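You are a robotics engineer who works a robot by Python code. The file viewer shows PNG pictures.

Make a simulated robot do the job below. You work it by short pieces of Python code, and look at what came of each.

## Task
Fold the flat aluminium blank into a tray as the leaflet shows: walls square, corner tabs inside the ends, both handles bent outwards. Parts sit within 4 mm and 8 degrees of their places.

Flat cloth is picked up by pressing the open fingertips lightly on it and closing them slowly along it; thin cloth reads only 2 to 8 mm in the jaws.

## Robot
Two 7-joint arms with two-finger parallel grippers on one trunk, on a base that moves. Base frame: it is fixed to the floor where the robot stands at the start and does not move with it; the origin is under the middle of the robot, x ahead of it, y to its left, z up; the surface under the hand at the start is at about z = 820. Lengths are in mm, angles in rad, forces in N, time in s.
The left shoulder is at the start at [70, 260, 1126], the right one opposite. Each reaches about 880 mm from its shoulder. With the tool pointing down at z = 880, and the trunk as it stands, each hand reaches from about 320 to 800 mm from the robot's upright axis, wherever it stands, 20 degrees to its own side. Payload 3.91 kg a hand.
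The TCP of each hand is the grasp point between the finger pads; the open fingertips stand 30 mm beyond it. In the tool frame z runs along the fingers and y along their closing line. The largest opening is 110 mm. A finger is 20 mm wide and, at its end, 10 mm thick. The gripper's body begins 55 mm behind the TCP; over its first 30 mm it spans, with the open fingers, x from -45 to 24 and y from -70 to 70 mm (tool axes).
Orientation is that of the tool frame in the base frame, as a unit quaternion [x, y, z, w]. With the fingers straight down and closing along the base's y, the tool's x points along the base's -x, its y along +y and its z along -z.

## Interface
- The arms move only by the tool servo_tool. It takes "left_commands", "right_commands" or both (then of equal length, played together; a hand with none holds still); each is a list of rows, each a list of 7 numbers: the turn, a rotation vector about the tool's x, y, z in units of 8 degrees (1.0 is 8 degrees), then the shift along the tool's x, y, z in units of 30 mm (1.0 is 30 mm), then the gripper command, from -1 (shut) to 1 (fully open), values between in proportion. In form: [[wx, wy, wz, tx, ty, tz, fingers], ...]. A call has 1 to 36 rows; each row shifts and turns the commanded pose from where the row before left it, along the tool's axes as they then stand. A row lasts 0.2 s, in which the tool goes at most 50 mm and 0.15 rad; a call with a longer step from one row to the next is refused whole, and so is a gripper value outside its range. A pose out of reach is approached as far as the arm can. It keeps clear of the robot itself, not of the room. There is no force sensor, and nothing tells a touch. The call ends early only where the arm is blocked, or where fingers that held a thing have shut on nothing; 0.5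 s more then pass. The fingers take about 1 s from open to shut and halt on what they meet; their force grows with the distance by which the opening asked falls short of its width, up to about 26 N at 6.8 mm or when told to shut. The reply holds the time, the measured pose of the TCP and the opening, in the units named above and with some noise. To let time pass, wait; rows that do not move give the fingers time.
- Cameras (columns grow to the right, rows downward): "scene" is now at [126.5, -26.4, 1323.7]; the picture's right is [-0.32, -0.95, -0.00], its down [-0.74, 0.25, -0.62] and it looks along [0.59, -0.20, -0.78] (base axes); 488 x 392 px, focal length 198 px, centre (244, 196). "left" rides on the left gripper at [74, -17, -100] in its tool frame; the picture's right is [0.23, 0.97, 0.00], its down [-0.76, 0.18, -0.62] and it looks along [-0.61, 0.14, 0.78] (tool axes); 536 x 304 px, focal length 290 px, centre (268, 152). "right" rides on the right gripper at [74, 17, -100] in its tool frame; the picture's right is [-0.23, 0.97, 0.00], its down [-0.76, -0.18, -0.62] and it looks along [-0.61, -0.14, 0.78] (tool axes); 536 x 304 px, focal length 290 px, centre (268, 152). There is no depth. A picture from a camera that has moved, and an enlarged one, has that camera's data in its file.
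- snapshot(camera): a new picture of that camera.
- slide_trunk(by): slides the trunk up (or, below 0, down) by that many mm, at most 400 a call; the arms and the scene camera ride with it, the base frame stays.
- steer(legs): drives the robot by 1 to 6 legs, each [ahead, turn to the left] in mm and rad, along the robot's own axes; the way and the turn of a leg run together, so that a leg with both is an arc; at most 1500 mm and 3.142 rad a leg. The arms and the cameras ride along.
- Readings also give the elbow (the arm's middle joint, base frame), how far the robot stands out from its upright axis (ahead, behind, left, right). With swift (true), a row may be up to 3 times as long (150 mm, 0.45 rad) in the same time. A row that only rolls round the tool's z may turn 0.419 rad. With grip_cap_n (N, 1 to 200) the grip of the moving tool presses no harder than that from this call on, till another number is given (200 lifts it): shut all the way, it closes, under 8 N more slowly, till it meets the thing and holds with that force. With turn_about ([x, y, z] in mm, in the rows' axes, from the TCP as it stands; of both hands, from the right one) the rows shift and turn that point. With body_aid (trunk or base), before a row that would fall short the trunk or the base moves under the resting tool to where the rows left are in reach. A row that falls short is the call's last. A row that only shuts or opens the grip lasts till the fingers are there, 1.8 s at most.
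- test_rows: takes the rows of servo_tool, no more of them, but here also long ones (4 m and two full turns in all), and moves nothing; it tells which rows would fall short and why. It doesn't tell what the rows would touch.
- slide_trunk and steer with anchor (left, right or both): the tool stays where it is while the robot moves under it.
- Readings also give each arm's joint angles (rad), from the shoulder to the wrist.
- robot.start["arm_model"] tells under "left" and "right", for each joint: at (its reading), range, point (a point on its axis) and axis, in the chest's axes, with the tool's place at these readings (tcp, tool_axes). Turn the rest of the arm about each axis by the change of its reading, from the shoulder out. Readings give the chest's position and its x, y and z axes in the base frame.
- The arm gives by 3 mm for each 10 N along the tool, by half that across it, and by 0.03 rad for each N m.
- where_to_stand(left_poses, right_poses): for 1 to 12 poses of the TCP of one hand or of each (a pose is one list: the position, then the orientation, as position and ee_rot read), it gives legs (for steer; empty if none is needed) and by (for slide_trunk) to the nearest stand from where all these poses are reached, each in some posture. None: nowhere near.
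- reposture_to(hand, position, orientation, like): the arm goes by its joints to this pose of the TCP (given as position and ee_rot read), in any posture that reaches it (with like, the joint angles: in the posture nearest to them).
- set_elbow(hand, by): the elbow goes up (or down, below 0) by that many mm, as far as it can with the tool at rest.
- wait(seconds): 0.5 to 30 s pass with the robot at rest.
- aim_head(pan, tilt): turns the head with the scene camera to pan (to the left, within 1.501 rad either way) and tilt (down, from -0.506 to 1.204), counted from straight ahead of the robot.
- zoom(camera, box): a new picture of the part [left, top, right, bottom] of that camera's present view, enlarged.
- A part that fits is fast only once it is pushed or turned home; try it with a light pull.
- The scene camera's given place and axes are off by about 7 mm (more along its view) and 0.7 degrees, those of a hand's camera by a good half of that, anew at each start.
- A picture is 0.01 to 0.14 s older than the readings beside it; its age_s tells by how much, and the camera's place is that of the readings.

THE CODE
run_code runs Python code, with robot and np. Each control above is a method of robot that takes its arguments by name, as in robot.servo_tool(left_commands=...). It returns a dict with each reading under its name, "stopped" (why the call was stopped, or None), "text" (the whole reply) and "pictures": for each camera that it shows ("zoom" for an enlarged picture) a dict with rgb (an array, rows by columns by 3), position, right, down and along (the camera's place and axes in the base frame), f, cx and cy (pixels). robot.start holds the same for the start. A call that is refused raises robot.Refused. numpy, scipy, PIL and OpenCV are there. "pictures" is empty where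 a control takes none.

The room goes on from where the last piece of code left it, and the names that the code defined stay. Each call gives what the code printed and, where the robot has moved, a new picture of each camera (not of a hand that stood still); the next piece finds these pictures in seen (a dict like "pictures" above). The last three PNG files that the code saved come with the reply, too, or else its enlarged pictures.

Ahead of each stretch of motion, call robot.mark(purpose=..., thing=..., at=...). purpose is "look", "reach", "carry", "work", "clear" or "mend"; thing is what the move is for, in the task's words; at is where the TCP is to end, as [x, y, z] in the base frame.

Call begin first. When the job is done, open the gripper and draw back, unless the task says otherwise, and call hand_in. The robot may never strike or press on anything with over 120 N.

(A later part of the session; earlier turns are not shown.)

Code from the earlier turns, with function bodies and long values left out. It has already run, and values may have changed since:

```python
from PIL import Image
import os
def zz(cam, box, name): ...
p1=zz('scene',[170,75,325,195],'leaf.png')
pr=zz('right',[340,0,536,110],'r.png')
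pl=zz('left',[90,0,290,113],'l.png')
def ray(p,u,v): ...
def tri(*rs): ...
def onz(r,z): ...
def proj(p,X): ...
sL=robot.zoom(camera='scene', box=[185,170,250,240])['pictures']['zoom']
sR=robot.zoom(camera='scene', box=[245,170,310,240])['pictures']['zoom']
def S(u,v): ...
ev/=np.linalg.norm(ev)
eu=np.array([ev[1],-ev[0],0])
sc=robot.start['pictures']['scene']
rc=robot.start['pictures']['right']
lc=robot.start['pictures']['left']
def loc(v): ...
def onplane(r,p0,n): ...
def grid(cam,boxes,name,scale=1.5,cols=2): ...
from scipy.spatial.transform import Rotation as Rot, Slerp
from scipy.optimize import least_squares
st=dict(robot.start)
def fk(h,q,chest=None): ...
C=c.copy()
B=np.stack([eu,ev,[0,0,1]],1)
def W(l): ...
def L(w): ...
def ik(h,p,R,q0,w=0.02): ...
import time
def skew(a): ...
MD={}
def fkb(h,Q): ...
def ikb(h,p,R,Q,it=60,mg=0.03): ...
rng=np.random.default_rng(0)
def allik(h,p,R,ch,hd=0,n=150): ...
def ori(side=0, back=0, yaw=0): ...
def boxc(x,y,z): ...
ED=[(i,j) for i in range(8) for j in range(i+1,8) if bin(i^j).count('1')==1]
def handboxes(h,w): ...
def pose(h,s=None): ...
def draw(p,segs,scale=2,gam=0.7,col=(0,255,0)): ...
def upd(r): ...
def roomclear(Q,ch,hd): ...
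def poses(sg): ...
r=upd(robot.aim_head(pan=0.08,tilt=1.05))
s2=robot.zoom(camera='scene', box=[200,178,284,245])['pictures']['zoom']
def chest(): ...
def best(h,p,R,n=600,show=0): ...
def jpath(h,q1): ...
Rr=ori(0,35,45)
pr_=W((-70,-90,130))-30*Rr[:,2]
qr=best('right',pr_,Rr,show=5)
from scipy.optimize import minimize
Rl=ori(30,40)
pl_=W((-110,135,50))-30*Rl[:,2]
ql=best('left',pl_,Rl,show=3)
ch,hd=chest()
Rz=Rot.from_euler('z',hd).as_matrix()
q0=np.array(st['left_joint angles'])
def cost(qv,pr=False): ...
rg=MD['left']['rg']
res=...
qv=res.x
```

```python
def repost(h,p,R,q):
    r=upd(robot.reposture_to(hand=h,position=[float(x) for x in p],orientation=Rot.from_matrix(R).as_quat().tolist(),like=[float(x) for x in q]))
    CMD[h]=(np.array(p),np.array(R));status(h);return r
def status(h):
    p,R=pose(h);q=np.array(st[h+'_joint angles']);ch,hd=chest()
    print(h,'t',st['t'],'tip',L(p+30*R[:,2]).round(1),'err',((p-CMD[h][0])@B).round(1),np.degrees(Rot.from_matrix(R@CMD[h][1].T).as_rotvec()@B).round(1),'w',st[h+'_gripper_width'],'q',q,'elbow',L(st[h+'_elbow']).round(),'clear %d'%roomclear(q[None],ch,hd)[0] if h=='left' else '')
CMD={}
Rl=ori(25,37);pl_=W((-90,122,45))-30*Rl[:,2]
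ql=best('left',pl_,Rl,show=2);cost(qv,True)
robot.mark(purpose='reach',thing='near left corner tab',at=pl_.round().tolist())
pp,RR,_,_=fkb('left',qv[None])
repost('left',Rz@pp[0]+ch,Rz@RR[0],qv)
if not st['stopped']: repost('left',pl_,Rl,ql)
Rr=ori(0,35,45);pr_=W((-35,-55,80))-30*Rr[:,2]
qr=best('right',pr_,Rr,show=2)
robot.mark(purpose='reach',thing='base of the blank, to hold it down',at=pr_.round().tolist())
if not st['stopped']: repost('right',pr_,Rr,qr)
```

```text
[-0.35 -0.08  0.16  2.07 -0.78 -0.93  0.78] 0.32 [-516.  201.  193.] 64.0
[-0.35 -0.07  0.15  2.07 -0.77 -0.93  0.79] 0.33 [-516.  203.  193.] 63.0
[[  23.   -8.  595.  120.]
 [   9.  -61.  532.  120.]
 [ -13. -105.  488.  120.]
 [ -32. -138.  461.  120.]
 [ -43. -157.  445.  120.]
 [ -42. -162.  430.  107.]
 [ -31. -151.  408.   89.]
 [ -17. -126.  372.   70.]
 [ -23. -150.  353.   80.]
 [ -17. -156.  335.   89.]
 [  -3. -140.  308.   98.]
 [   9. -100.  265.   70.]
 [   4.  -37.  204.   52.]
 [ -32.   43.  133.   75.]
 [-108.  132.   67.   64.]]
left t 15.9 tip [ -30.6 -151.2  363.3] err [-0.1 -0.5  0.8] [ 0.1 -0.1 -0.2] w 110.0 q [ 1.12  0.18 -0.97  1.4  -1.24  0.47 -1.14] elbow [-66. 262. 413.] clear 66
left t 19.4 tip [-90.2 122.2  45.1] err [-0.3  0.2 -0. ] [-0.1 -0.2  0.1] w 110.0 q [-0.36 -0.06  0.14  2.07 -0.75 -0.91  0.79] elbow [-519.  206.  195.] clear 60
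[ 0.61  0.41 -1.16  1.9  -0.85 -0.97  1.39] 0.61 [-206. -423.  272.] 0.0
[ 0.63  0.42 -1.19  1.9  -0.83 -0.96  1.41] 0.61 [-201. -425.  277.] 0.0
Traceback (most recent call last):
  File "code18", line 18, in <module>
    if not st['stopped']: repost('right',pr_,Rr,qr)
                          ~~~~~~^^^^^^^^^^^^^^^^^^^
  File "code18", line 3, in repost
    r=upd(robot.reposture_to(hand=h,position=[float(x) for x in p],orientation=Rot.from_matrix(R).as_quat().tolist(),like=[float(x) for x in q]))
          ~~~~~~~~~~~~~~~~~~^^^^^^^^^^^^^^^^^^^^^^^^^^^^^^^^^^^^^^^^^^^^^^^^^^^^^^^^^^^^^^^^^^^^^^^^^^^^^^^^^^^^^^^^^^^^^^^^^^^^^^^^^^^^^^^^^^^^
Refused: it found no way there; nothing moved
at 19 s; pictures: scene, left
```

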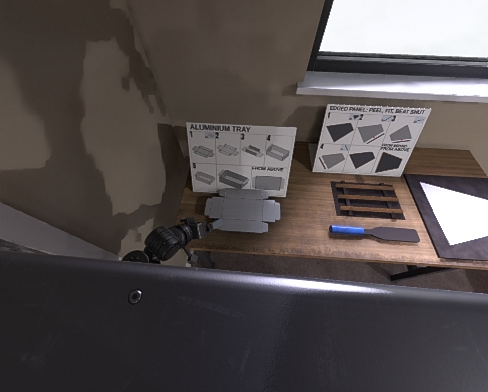

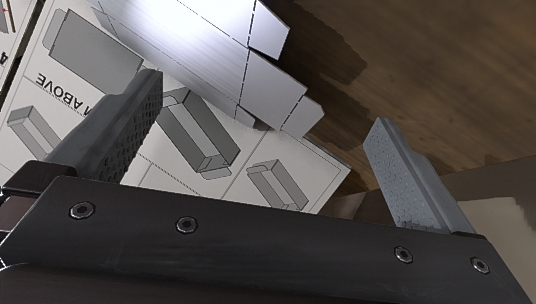

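```python
def Z(cam,box):
    p=robot.zoom(camera=cam,box=[int(round(x)) for x in box])['pictures']['zoom'];p['cam']=cam
    if cam!='scene': p['tool']=pose(cam);p['w']=st[cam+'_gripper_width']
    return p
def save(ims,name='g.png',cols=2):
    ims=list(ims);H=max(i.shape[0] for i in ims);Wd=max(i.shape[1] for i in ims)
    ims=[np.pad(i,((0,H-i.shape[0]),(0,Wd-i.shape[1]),(0,0))) for i in ims]
    cols=min(cols,len(ims))
    while len(ims)%cols: ims.append(ims[0]*0)
    Image.fromarray(np.vstack([np.hstack(ims[i:i+cols]) for i in range(0,len(ims),cols)])).save(name)
l2=Z('left',[90,0,345,145]);l2a=Z('left',[105,55,205,112]);l2b=Z('left',[335,105,435,162]);s3=Z('scene',[140,185,240,265])
def hsegs(h,keys=None):
    t,R=pose(h);segs=[]
    for k,bx in handboxes(h,st[h+'_gripper_width']).items():
        if keys and k[:3] not in keys: continue
        X=bx@R.T+t;segs+=[(X[i],X[j]) for i,j in ED]
    return segs
save([draw(l2,[]),draw(s3,[]),draw(l2a,hsegs('left',['tip'])),draw(l2b,hsegs('left',['tip']))])
```

```text
at 19 s; pictures: none, as the robot has not moved
```

```python
print(os.listdir('.')[-10:], os.path.getmtime('g.png'), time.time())
save([draw(l2,[]),draw(s3,[]),draw(l2a,hsegs('left',['tip'])),draw(l2b,hsegs('left',['tip']))],'a1.png')
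```

```text
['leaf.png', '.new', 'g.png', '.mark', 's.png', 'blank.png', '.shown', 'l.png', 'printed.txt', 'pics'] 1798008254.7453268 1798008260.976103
at 19 s; pictures: none, as the robot has not moved
```

View /workdir/runs/start0/a1.png

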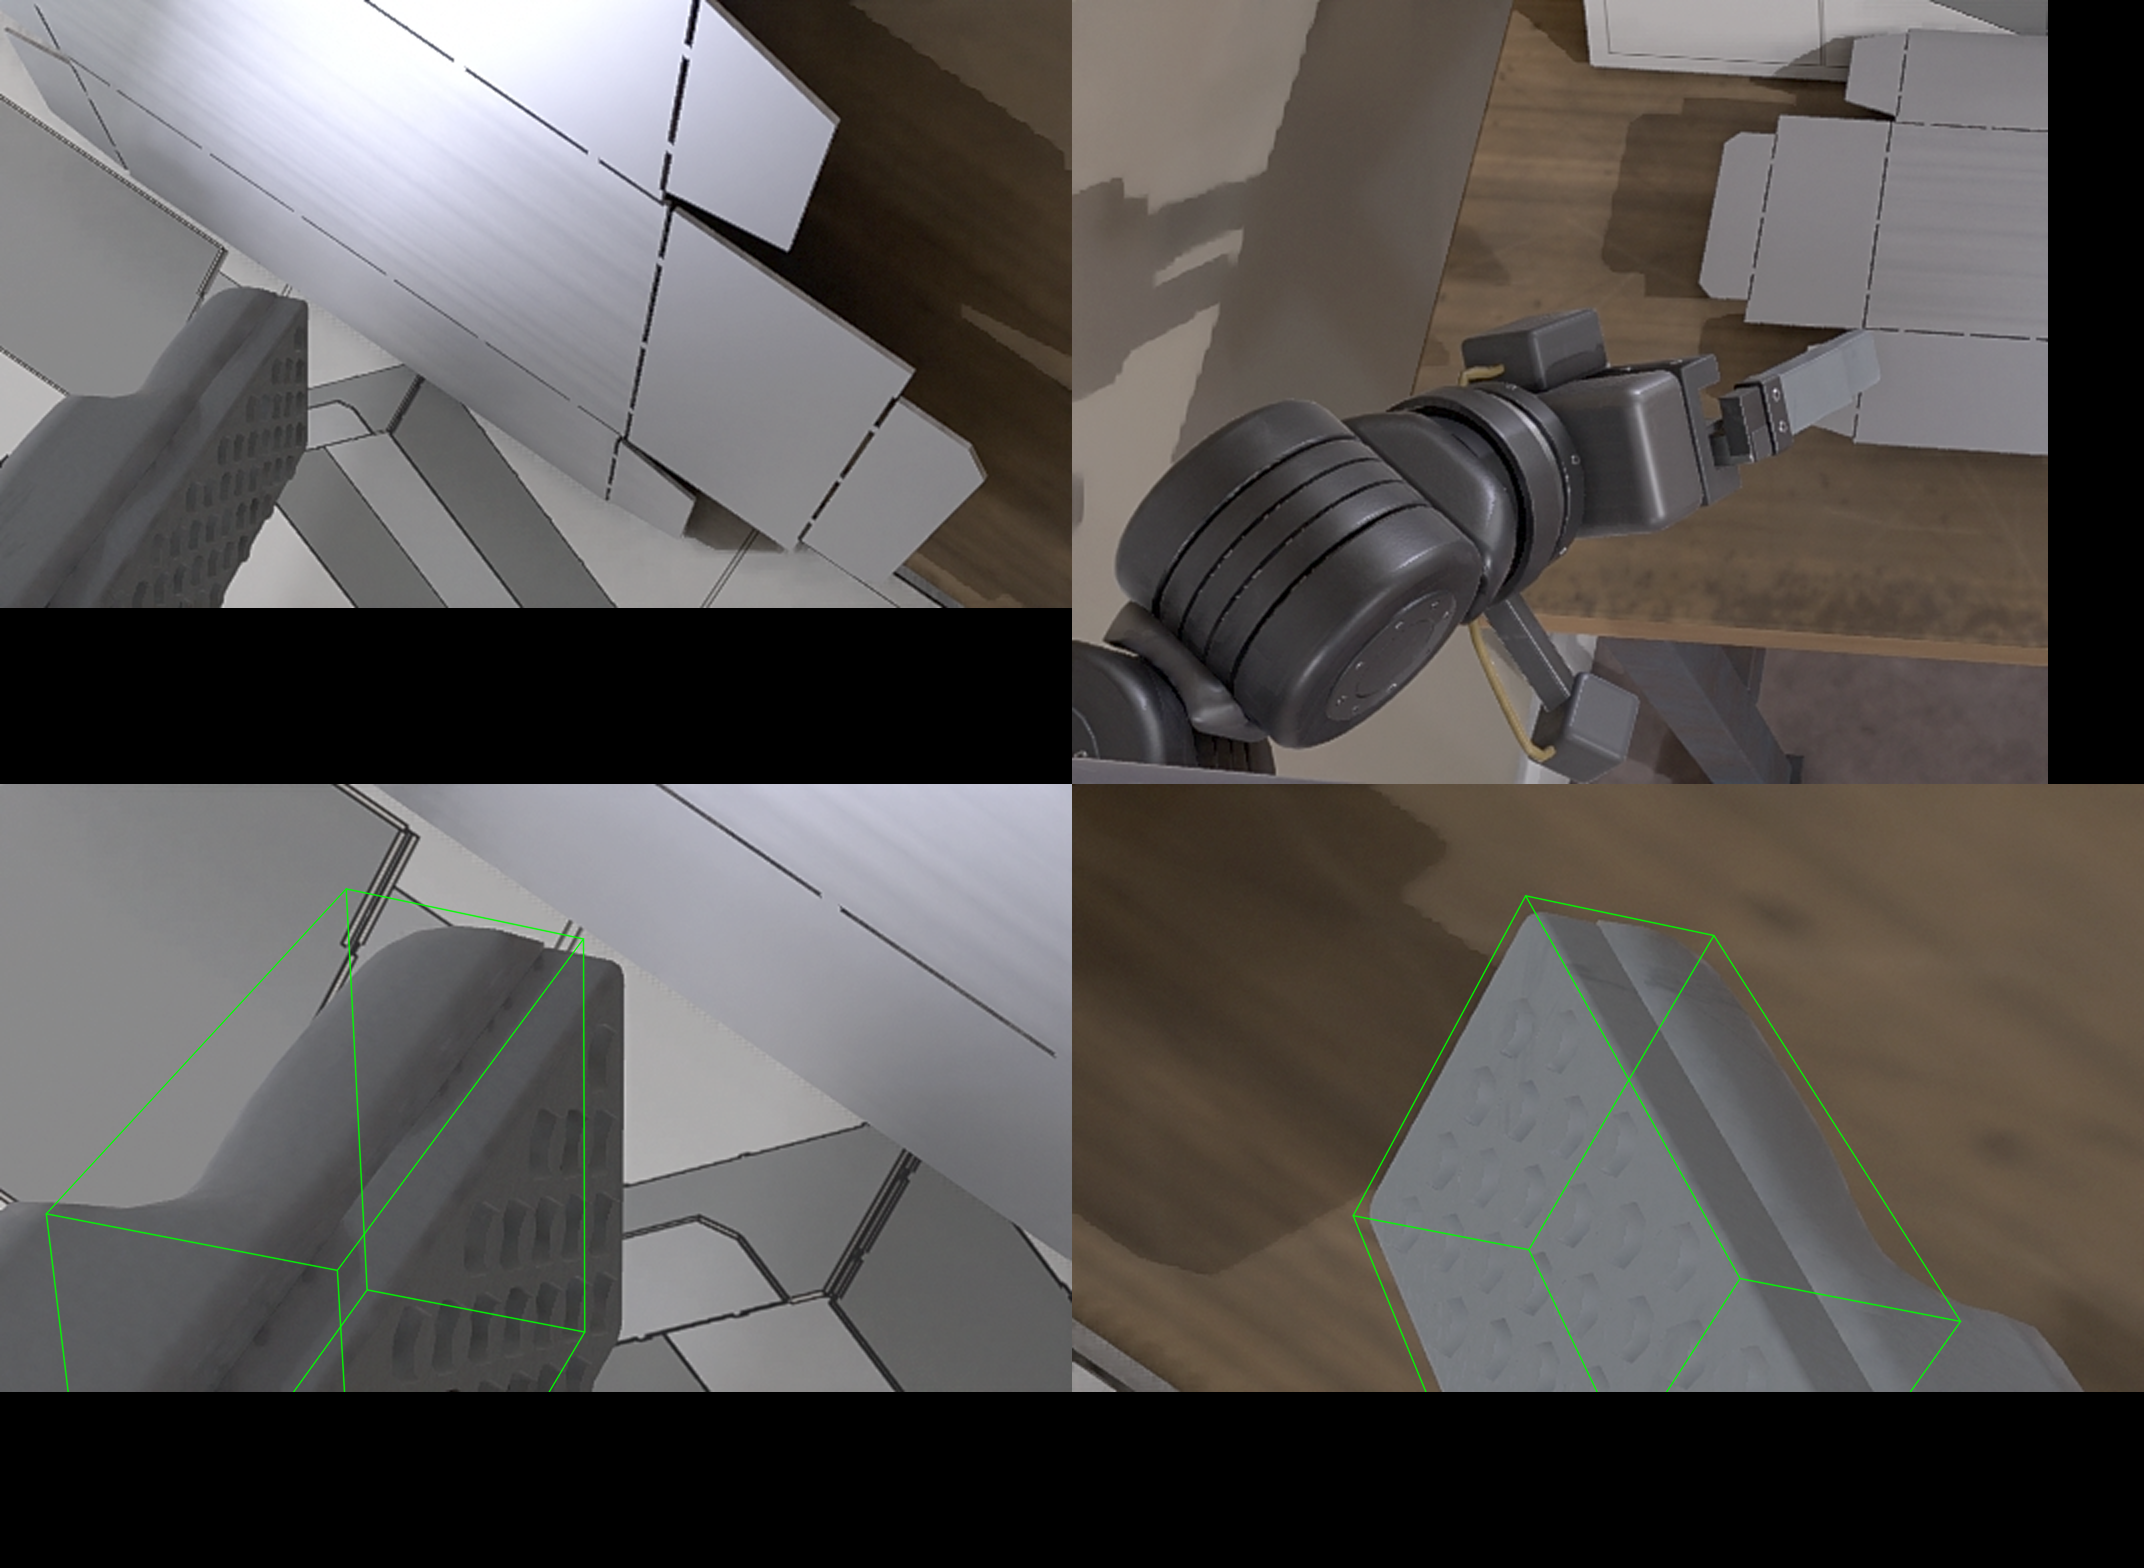

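```python
def save(ims,name='g.png',cols=2):
    ims=list(ims);H=max(i.shape[0] for i in ims);Wd=max(i.shape[1] for i in ims)
    cols=min(cols,len(ims));rows=[]
    while len(ims)%cols: ims.append(ims[-1]*0)
    for i in range(0,len(ims),cols):
        H=max(k.shape[0] for k in ims[i:i+cols])
        rows.append(np.hstack([np.pad(k,((0,H-k.shape[0]),(0,Wd-k.shape[1]),(0,0))) for k in ims[i:i+cols]]))
    im=Image.fromarray(np.vstack(rows))
    if max(im.size)>1990: print('shrunk',1990/max(im.size));im.thumbnail((1990,1990),Image.LANCZOS)
    im.save(name)
for p,cam in ((sL,'scene'),(sR,'scene'),(s2,'scene'),(pl,'left'),(pr,'right')):
    p['cam']=cam
    if cam!='scene': p['tool']=pose(cam,robot.start);p['w']=110
CAL={k:np.zeros(6) for k in ('scene','left','right')}
def cal(p,x=None):
    x=CAL[p['cam']] if x is None else x
    A=np.stack([p['right'],p['down'],p['along']],1);q=dict(p)
    q['position']=np.array(p['position'])+A@x[:3];A=A@Rot.from_rotvec(np.radians(x[3:6])).as_matrix()
    q['right'],q['down'],q['along']=A.T;return q
# dims: a half width, b half length, wall edge, tab hinge, tab tip, tab in, tab out, end top, handle tip, handle half, chamfer
DN=['a','b','wo','th','tt','ti','to','et','ht','hh','cf'];D0=np.array([49.5,84.3,98.5,82.7,106.8,59,91,135.2,157.1,40,6.3])
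def kp(d):
    a,b,wo,th,tt,ti,to,et,ht,hh,cf=d;K={}
    for n,su in (('N',-1),('F',1)):
        for m,sv in (('L',1),('R',-1)):
            for k,(x,y) in dict(b=(a,b),w=(wo,th),to=(to,tt),ti=(ti,tt),e=(a,et-.5),h1=(hh,ht-cf),h2=(hh-cf,ht),hr=(hh,et)).items(): K[k+n+m]=np.array([su*x,sv*y,0])
    return K
OBS=[]
def add(p,sc_,off=(0,0),**kw):
    for k,v in kw.items(): OBS.append((p,k,(np.array(v,float)-off)/sc_))
add(sL,2,bFL=(514,179),bNL=(466,471),wFL=(540,57),wNL=(445,643),toFL=(455,71),tiFL=(439,150),tiNL=(371,499),toNL=(350,609),eFL=(335,172),eNL=(268,462),h1FL=(272,196),h2FL=(246,212),h2NL=(195,407),h1NL=(214,429))
add(sR,2,(976,0),bFR=(1417,201),bNR=(1437,498),wFR=(1404,77),wNR=(1441,671),toFR=(1487,97),tiFR=(1495,178),tiNR=(1529,535),toNR=(1540,646),eFR=(1598,208),eNR=(1637,505),h1FR=(1660,236),h2FR=(1686,254),h2NR=(1718,458),h1NR=(1699,476))
add(pl,1,wFL=(180,95),toFL=(228,110),tiFL=(253,56),eFL=(312,73),h1FL=(351,74),h2FL=(366,70))
add(pr,1,wFL=(439,211),toFL=(488,207),tiFL=(529,147),wFR=(139,171),toFR=(97,150),tiFR=(120,84),eFR=(72,54))
add(s2,1,wFL=(149,58),toFL=(116,64),tiFL=(112,102),eFL=(72,110),eNL=(53,233),bNL=(124,236.5),tiNL=(90,247),toNL=(84,291),wNL=(117,304),wNR=(360,319),toNR=(395,310),tiNR=(395,267),bNR=(364,251.5),eNR=(436,256),eFR=(434,131),tiFR=(397,119),bFR=(366,127),h2NL=(25,209),h2FL=(40,127),h2NR=(467,236),h2FR=(464,153))
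add(l2,2,toNL=(839,124),tiNL=(791,252),bNL=(671,206),eNL=(913,374),h2NL=(985,479),h1NL=(970,448),tiFL=(696,499),toFL=(683,538),wFL=(608,499))
TIPS=[]
def addtip(p,sc_,off,lst):
    for xyz,v in lst: TIPS.append((p,np.array(xyz,float),(np.array(v,float)-off)/sc_))
addtip(l2a,2,(0,784),[((1,-1),(623,963)),((-1,-1),(622,1336))])
addtip(l2b,2,(1072,784),[((1,1),(1531,909)),((-1,1),(1368,1210))])
C0=C.copy();yaw0=np.arctan2(eu[1],eu[0])
def unpack(x):
    Bm=Rot.from_euler('z',yaw0+np.radians(x[3])).as_matrix()
    return C0+x[:3],Bm,x[4:15],dict(scene=x[15:21],left=x[21:27],right=x[27:33]),x[33:35]
def bundle():
    views=[]
    for p,_,_ in OBS:
        k=tuple(np.round(p['position'],0))
        if k not in views: views.append(k)
    def f(x,pr_=False):
        Cc,Bm,d,cl,fg=unpack(x);K=kp(d);r=[];ve=x[35:].reshape(-1,6)
        for p,k,uv in OBS:
            e=proj(cal(p,cl[p['cam']]+ve[views.index(tuple(np.round(p['position'],0)))]),Cc+Bm@K[k])-uv;r+=list(e/0.8)
            if pr_ and np.linalg.norm(e)>1.8: print(p['cam'],k,e)
        for p,s,uv in TIPS:
            t,R=p['tool'];e=proj(cal(p,cl[p['cam']]),t+R@np.array([s[0]*(10+fg[0]),s[1]*p['w']/2,30+fg[1]]))-uv;r+=list(e/2)
            if pr_: print('tip',p['cam'],e)
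        r+=list(cl['scene']/[4,4,7,.5,.5,.5])+list(cl['left']/[2.5,2.5,4,.3,.3,.3])+list(cl['right']/[2.5,2.5,4,.3,.3,.3])+list(fg/[.5,.4])+list((d-D0)/3)+list((ve/[.5,.5,.5,.08,.08,.08]).ravel())
        return np.array(r)
    s=least_squares(f,np.r_[np.zeros(4),D0,np.zeros(20+6*len(views))],loss='soft_l1');f(s.x,True)
    sd=np.sqrt(np.diag(np.linalg.inv(s.jac.T@s.jac)))
    print('pose',s.x[:4],sd[:4]);print(dict(zip(DN,s.x[4:15].round(1))));print(unpack(s.x)[3:]);print(s.x[35:].reshape(-1,6))
    return unpack(s.x)
res=bundle()
```

```text
left wFL [-1.85  0.08]
right wFL [-2.45  2.55]
right wFR [-1.93 -0.39]
tip left [0.27 0.02]
tip left [ 0.28 -0.78]
tip left [-0.04 -0.39]
tip left [-0.59  0.94]
pose [ 3.82 -4.36 -5.05  0.37] [0.98 0.86 0.94 0.19]
{'a': np.float64(49.7), 'b': np.float64(84.2), 'wo': np.float64(98.7), 'th': np.float64(82.6), 'tt': np.float64(106.7), 'ti': np.float64(59.4), 'to': np.float64(91.4), 'et': np.float64(135.1), 'ht': np.float64(156.7), 'hh': np.float64(39.7), 'cf': np.float64(6.1)}
({'scene': array([ 0.61,  3.98,  8.22,  0.51,  0.2 , -0.3 ]), 'left': array([-0.65, -0.12, -2.02, -0.04, -0.17,  0.03]), 'right': array([-0.37, -2.2 ,  4.9 ,  0.68, -0.54, -0.09])}, array([-0.39, -0.17]))
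[[ 0.07  0.26 -0.06 -0.03  0.01 -0.03]
 [-0.28  0.01 -0.16  0.01 -0.09 -0.01]
 [-0.01 -0.07  0.05  0.02 -0.02 -0.01]
 [-0.06 -0.2   0.09  0.05 -0.    0.02]
 [ 0.24  0.19 -0.04 -0.02  0.07 -0.01]]
at 19 s; pictures: none, as the robot has not moved
```

```python
def adopt(res):
    global C,B,DIM,eu,ev
    C,B,DIM=res[0],res[1],res[2];CAL.update(res[3]);eu,ev=B[:,0],B[:,1]
adopt(res)
for p,cam in ((sc,'scene'),(rc,'right'),(lc,'left'),(p1,'scene')): p['cam']=cam
lf=dict(robot.snapshot(camera='left')['pictures']['left'],cam='left');sf=dict(robot.snapshot(camera='scene')['pictures']['scene'],cam='scene')
def T(*a):
    x,e=tri(*[ray(cal(p),u,v) for p,u,v in a]);return L(x).round(1),np.round(e,1)
print('leaf BL',T((sL,24.5,65.5),(pl,437,207),(lf,350.5,171.5),(s3,(1590-1072)/2,32.5)))
print('leaf BR',T((sR,(1745-976)/2,91.5),(rc,318,37)))
print('leaf TR',T((p1,461,37),(sf,296.5,127)),'TL',T((sc,171,82),(sf,186,122.5)))
TH=1.3
ANG=dict(N=0,F=0,L=0,R=0,NL=0,NR=0,FL=0,FR=0,hL=0,hR=0)
def rotab(X,p,ax,deg): return Rot.from_rotvec(np.radians(deg)*np.array(ax,float)).apply(np.array(X,float)-p)+p
def panels(A=None,d=None):
    A={**ANG,**(A or {})};a,b,wo,th,tt,ti,to,et,ht,hh,cf=DIM if d is None else d;z=-TH/2
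    mk=lambda l,su,sv:np.array([[su*x,sv*y,z] for x,y in l])
    P={'base':mk([(a,b),(-a,b),(-a,-b),(a,-b)],1,1)}
    for n,su in (('N',-1),('F',1)):
        f=lambda X:rotab(X,np.array([su*a,0,z]),(0,-su,0),A[n])
        P[n]=f(mk([(a,th),(wo,th),(wo,-th),(a,-th)],su,1))
        for m,sv in (('L',1),('R',-1)):
            P[n+m]=f(rotab(mk([(a+3,th),(ti,tt),(to,tt),(wo-1.5,th)],su,sv),np.array([0,sv*th,z]),(sv,0,0),A[n+m]))
    for m,sv in (('L',1),('R',-1)):
        f=lambda X:rotab(X,np.array([0,sv*b,z]),(sv,0,0),A[m])
        P[m]=f(mk([(a,b),(a,et),(-a,et),(-a,b)],1,sv))
        P['h'+m]=f(rotab(mk([(hh,et),(hh,ht-cf),(hh-cf,ht),(cf-hh,ht),(-hh,ht-cf),(-hh,et)],1,sv),np.array([0,sv*et,z]),(-sv,0,0),A['h'+m]))
    return P
def psegs(A=None): return [(W(X[i]),W(X[(i+1)%len(X)])) for X in panels(A).values() for i in range(len(X))]
def polyd(Pn,X):
    n=np.cross(Pn[1]-Pn[0],Pn[2]-Pn[1]);n/=np.linalg.norm(n);ins=np.ones(len(X),bool);d=np.full(len(X),1e9)
    for i in range(len(Pn)):
        a,b=Pn[i],Pn[(i+1)%len(Pn)];e=b-a;ins&=(X-a)@np.cross(n,e)>=0
        d=np.minimum(d,np.linalg.norm(X-a-np.clip((X-a)@e/(e@e),0,1)[:,None]*e,axis=1))
    return np.where(ins,np.abs((X-Pn[0])@n),d)
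def handboxes(h,w):
    s=-1 if h=='left' else 1;b={}
    for k in (1,-1):
        b['tip%+d'%k]=boxc((-10,10),(k*w/2,k*(w/2+10)),(2,30))
        b['fin%+d'%k]=boxc((-10,10),(k*w/2,k*(w/2+15)),(-70,2))
    b['body']=boxc((-24,24),(-66,66),(-112,-55))
    b['bump']=boxc((-47,-24),(-28,28),(-112,-70))
    b['wrist']=boxc((-45,45),(-45,45),(-235,-112))
    al=np.array([-.61,-.14*s,.78]);ri=np.array([-.23*s,.97,0]);dn=np.cross(al,ri)
    b['cam']=np.array([74,17*s,-100])+boxc((-15,15),(-15,15),(-40,0))@np.stack([ri,dn,al])
    return b
def surf(bx,step):
    o=bx[0];E=[bx[4]-o,bx[2]-o,bx[1]-o];out=[]
    G=[np.linspace(0,1,max(2,int(np.linalg.norm(e)/step)+2)) for e in E]
    for i in range(3):
        g=list(G);g[i]=np.array([0,1.]);out.append(np.stack(np.meshgrid(*g),-1).reshape(-1,3))
    return o+np.vstack(out)@np.array(E)
def hpts(h,p,R,w): return {k:L(surf(b,1.5 if k[:3] in('tip','fin') else 6)@R.T+p) for k,b in handboxes(h,w).items()}
def rows(h,path):
    p,R=CMD[h];out=[]
    for p1,R1,w in path:
        out.append([float(x) for x in np.r_[Rot.from_matrix(R.T@R1).as_rotvec()/np.radians(8),R.T@(p1-p)/30,np.clip(w/55-1,-1,1)]]);p,R=p1,R1
    return out
GW={'left':110,'right':110}
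def line(a,b,mm=25,deg=6,n=None):
    (p0,Ra,w0),(p1,Rb,w1)=a,b;rv=Rot.from_matrix(Ra.T@Rb).as_rotvec()
    n=n or int(max(1,np.ceil(np.linalg.norm(p1-p0)/mm),np.ceil(np.degrees(np.linalg.norm(rv))/deg)))
    return [(p0+(p1-p0)*s,Ra@Rot.from_rotvec(rv*s).as_matrix(),w0+(w1-w0)*s) for s in np.arange(1,n+1)/n]
def now(h): return (*CMD[h],GW[h])
def via(h,*ws,**k):
    out=[];a=now(h)
    for b in ws: out+=line(a,b,**k);a=b
    return out
def at(l,R,w,ref=(0,0,30)): return (W(l)-R@np.array(ref,float),R,w)
def prep(paths):
    n=max(len(v) for v in paths.values());return {h:v+[v[-1]]*(n-len(v)) for h,v in paths.items()}
def test(**paths):
    paths=prep(paths);t=robot.test_rows(**{h+'_commands':rows(h,v) for h,v in paths.items()})['text'];print(len(list(paths.values())[0]),'rows:',t);return t
def go(cap=None,**paths):
    paths=prep(paths);kw={h+'_commands':rows(h,v) for h,v in paths.items()}
    if cap: kw['grip_cap_n']=cap
    r=upd(robot.servo_tool(**kw))
    for h,v in paths.items(): CMD[h]=v[-1][:2];GW[h]=v[-1][2]
    for h in CMD: status(h)
    ex={k:v for k,v in r.items() if k not in robot.start}
    if ex: print(ex)
    if r['stopped']: raise RuntimeError(r['text'])
    return r
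save([draw(cal(l2),psegs(),1.8),draw(cal(s3),psegs()+hsegs('left'),2)])
```

```text
leaf BL (array([ 82.8, 230.7, -22. ]), array([0.5, 0.6, 0.3, 0.8]))
leaf BR (array([  85.9, -186. ,  -25.7]), array([0.6, 0.6]))
leaf TR (array([ 241.4, -186.9,  230.8]), array([0.1, 0.1])) TL (array([240.4, 231.5, 228. ]), array([3.3, 3.3]))
at 19 s; pictures: g.png
```

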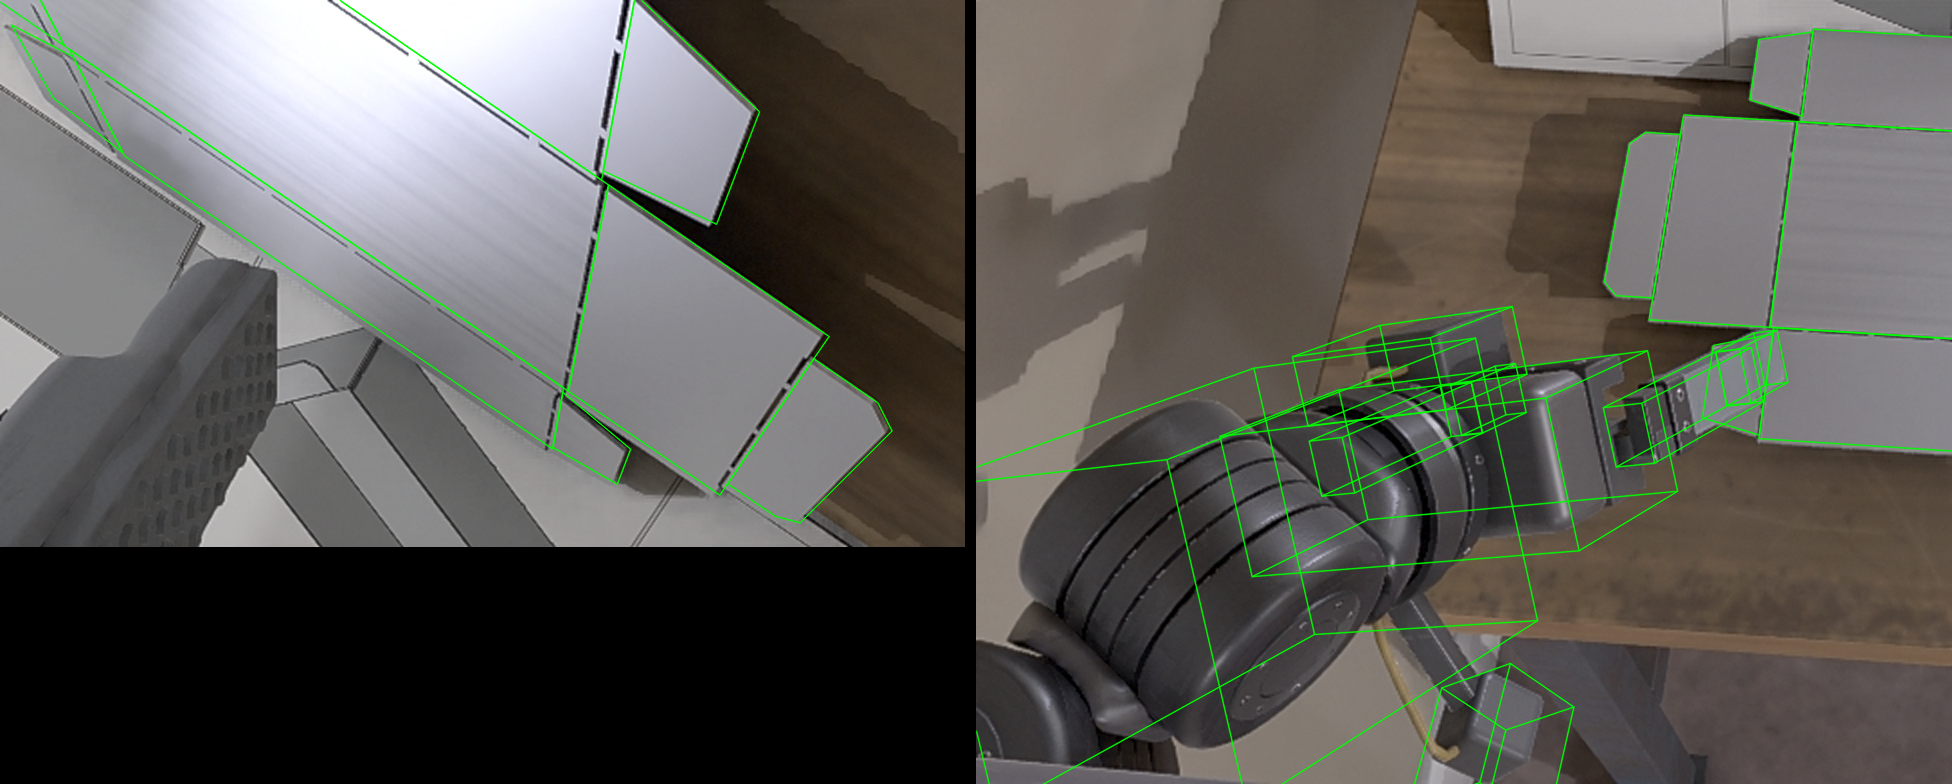

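```python
from scipy.spatial import cKDTree
LEAF=np.array([[82,232,-25],[82,-187,-25],[240,-187,230],[240,232,230.]]);HT=-28
def clear(h,ps,A=None,other=None,lim=12):
    H=hpts(h,*ps);ob=dict(panels(A),leaf=LEAF);out={}
    tr=cKDTree(np.vstack(list(hpts('left' if h=='right' else 'right',*other).values()))) if other else None
    for k,X in H.items():
        for n,Pn in ob.items():
            d=polyd(Pn,X).min()-TH/2
            if d<lim: out[k+':'+n]=round(float(d),1)
        d=X[X[:,0]>-185,2]
        if len(d) and d.min()-HT<lim: out[k+':table']=round(float(d.min()-HT),1)
        if tr:
            d=tr.query(X[::3],distance_upper_bound=45)[0].min()
            if d<45: out[k+':other']=round(float(d))
    return out
def clearpath(h,path,A=None,other=None,lim=12,start=None):
    out={};a=start or now(h)
    for b in path:
        for ps in line(a,b,mm=8,deg=4):
            for k,v in clear(h,ps,A,other,lim).items(): out[k]=min(v,out.get(k,99))
        a=b
    return out
def tabpose(s,u,al,th,ph,k=10,w=34,d=0):
    # outer pad against the tab's tip at tab angle al; d: further in along the pad's normal
    a=np.radians(al);t=np.radians(th);Lt=DIM[4]-DIM[3]
    Tt=np.array([DIM[3],-TH/2])+Lt*np.array([np.cos(a),np.sin(a)])+TH/2*np.array([np.sin(a),-np.cos(a)])
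    F=Tt-k*np.array([np.sin(t),np.cos(t)])-d*np.array([np.cos(t),-np.sin(t)])
    return at((u,s*F[0],F[1]),ori(s*th,ph),w,(0,s*w/2,30))
def sh(ps,l): return (ps[0]+B@np.array(l,float),ps[1],ps[2])
pre=sh(tabpose(1,-69,0,38,33),(0,10,0))
pa=via('left',sh(pre,(0,12,14)),pre,mm=15,deg=4)
print(clearpath('left',pa));test(left=pa)
Rr=ori(0,33,70);pr_=W((-10,-60,70))-30*Rr[:,2]
qr=best('right',pr_,Rr,show=3);jpath('right',qr)
```

```text
{'tip+1:NL': 7.6, 'tip+1:L': 10.2, 'tip+1:table': 8.4, 'tip-1:N': 7.5, 'tip-1:NL': 7.8}
6 rows: every row is in reach
[ 0.69  0.4  -1.06  1.64 -1.02 -0.56  0.97] 0.45 [-188. -416.  296.] 0.0
[ 0.69  0.4  -1.06  1.64 -1.02 -0.56  0.97] 0.44 [-189. -415.  296.] 0.0
[ 0.69  0.4  -1.05  1.64 -1.03 -0.56  0.97] 0.44 [-189. -415.  295.] 0.0
[ -82. -445.  592.] elbow [-336. -498.  868.] 0.0
[ -83. -518.  561.] elbow [-370. -563.  821.] 0.0
[ -87. -573.  505.] elbow [-395. -614.  758.] 0.0
[ -89. -603.  431.] elbow [-409. -649.  683.] 0.0
[ -84. -601.  346.] elbow [-408. -666.  603.] 0.0
[ -71. -566.  262.] elbow [-392. -665.  522.] 0.0
[ -53. -500.  188.] elbow [-363. -645.  448.] 0.0
[ -34. -410.  132.] elbow [-324. -608.  385.] 0.0
[ -18. -303.   98.] elbow [-278. -555.  337.] 0.0
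[ -11. -189.   86.] elbow [-231. -490.  307.] 0.0
[-16. -75.  95.] elbow [-188. -416.  296.] 0.0
at 19 s; pictures: scene
```

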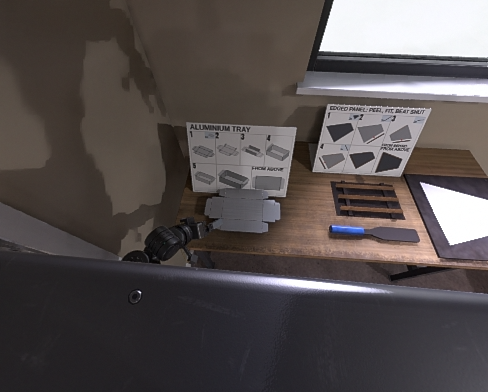

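```python
robot.mark(purpose='reach',thing='near left corner tab',at=pre[0].round().tolist())
r=go(left=pa)
l3=Z('left',[90,0,400,176]);l3a=Z('left',[215,60,345,134])
save([draw(cal(l3),[],1.85,0.5),draw(cal(l3),psegs()+hsegs('left',['tip']),1.85),draw(cal(l3a),[],1.85),draw(cal(l3a),psegs()+hsegs('left',['tip']),1.85)])
```

```text
left t 21.0 tip [-70.6  97.2   1.6] err [-1.7 -0.   0.3] [ 0.3 -0.1  0.1] w 34.7 q [-0.24 -0.02  0.15  1.77 -0.88 -0.68  0.94] elbow [-478.  230.  190.] clear 41
{"left joints allow a turn about the tool's z of": [4.538, -0.873]}
at 21 s; pictures: scene, left, g.png
```

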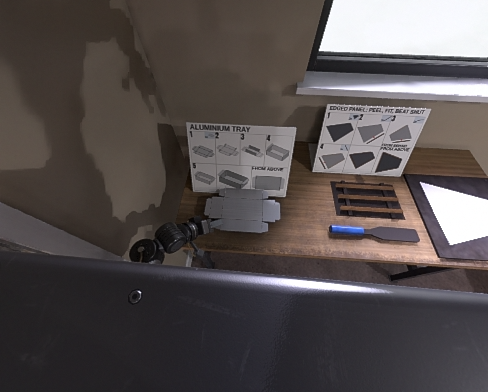

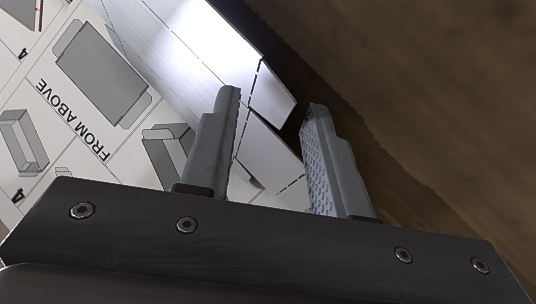

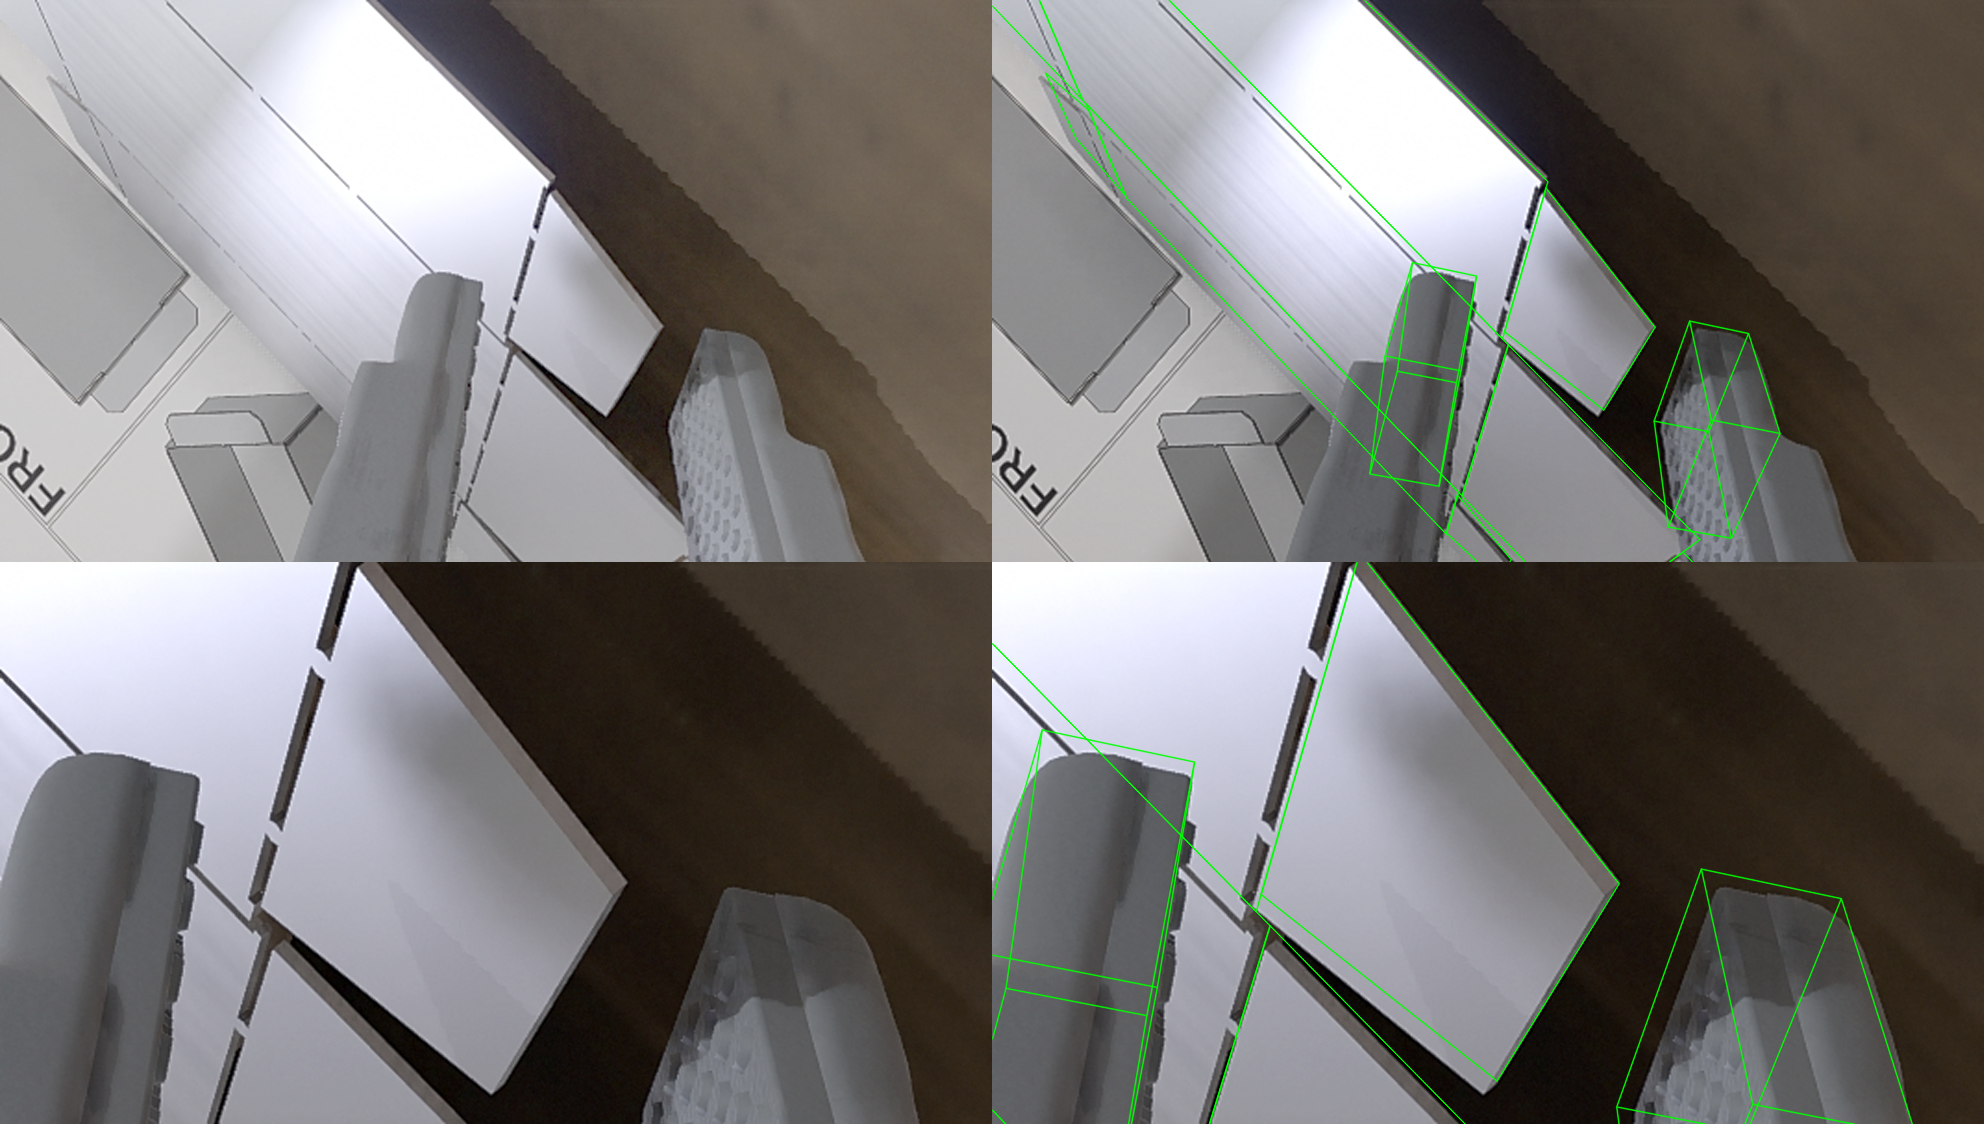

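```python
# which row convention explains the small offset?
keep=CMD['left'];CMD['left']=(pl_,Rl);rw=np.array(rows('left',pa));CMD['left']=keep
for f_ in (0,.5,1):
    p,R=pl_.copy(),Rl.copy()
    for x in rw:
        p=p+R@Rot.from_rotvec(f_*x[:3]*np.radians(8)).as_matrix()@x[3:6]*30;R=R@Rot.from_rotvec(x[:3]*np.radians(8)).as_matrix()
    print(f_,(pose('left')[0]-p)@B)
print(r['text'])
q0=np.array(st['right_joint angles']);ch,hd=chest();Rz=Rot.from_euler('z',hd).as_matrix()
def cost(qv,pr=False):
    Q=np.vstack([np.linspace(q0,qv,8),np.linspace(qv,qr,8)[1:]]);pp=fkb('right',Q)[0]@Rz.T+ch;l=L(pp)
    if pr: print(l.round())
    return np.linalg.norm(np.diff(pp,axis=0),axis=1).sum()+120*np.linalg.norm(np.diff(Q,axis=0),axis=1).sum()+3*np.maximum(0,l[:,0]-20).sum()+3*np.maximum(0,110-l[:-2,2]).sum()
res_=minimize(cost,(q0+qr)/2,bounds=[(a+.2,b-.2) for a,b in rg],method='L-BFGS-B');qv=res_.x;print(qv);cost(qv,True)
```

```text
0 [-1.7  -0.02  0.34]
0.5 [-1.38  1.11  0.22]
1 [-1.06  2.25  0.06]
t: 21.0
left_position: [428.6, -16.1, 871.4]
left_ee_rot: [0.077, 0.908, -0.354, 0.208]
left_gripper_width: 34.7
left_joint angles: [-0.237, -0.016, 0.155, 1.768, -0.878, -0.684, 0.935]
left_elbow: [107.7, 235.7, 1040.4]
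right_position: [230.9, -537.9, 1444.6]
right_ee_rot: [0.193, 0.981, 0.001, 0.001]
right_gripper_width: 110.2
right_joint angles: [-0.208, 2.532, 0.38, 1.911, -1.171, 0.867, 2.4]
right_elbow: [-28.1, -495.3, 1719.0]
left joints allow a turn about the tool's z of: [4.538, -0.873]
trunk travel left (down, up): [-925.0, 15.0]
robot x, y, heading: [1.6, 1.0, -0.393]
stands out: [471.0, 284.0, 348.0, 549.0]
chest position: [-0.5, -0.1, 1413.3]
chest axes: [[0.9253, -0.3791, 0.0001], [0.3791, 0.9253, 0.0005], [-0.0003, -0.0004, 1.0]]
head pan, tilt: [0.079, 1.052]
[ 0.01  1.25  0.22  2.05 -0.86  0.68  1.84]
[[ -83. -445.  592.]
 [ -86. -461.  566.]
 [ -88. -468.  538.]
 [ -89. -466.  510.]
 [ -87. -456.  484.]
 [ -83. -438.  462.]
 [ -77. -414.  446.]
 [ -71. -384.  436.]
 [ -39. -370.  374.]
 [ -15. -339.  311.]
 [  -0. -291.  251.]
 [   5. -234.  198.]
 [   2. -175.  155.]
 [  -7. -120.  120.]
 [ -16.  -76.   95.]]
at 21 s; pictures: none, as the robot has not moved
```

```python
robot.mark(purpose='reach',thing='base of the blank, to hold it down',at=pr_.round().tolist())
pp,RR,_,_=fkb('right',qv[None])
repost('right',Rz@pp[0]+ch,Rz@RR[0],qv)
if not st['stopped']: repost('right',pr_,Rr,qr)
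status('left')
r2=Z('right',[150,0,536,219])
save([draw(cal(r2),[],3),draw(cal(r2),psegs()+hsegs('right',['tip']),3)],cols=1)
```

```text
right t 24.1 tip [ -62.6 -357.5  427.2] err [-1.  -0.8 -0.8] [-0.   0.  -0.1] w 110.2 q [-0.04  1.3   0.2   2.06 -0.77  0.68  1.86] elbow [-407. -655.  468.] 
right t 26.6 tip [ -9.6 -59.6  70.8] err [0.3 0.4 0.8] [-0.1 -0.1 -0. ] w 110.2 q [ 0.68  0.39 -1.05  1.64 -1.02 -0.57  0.96] elbow [-194. -414.  295.] 
left t 26.6 tip [-70.3  97.5   1.4] err [-1.4  0.2  0.1] [ 0.3 -0.1  0.1] w 34.7 q [-0.24 -0.02  0.15  1.77 -0.88 -0.68  0.94] elbow [-478.  230.  190.] clear 41
at 27 s; pictures: scene, right, g.png
```

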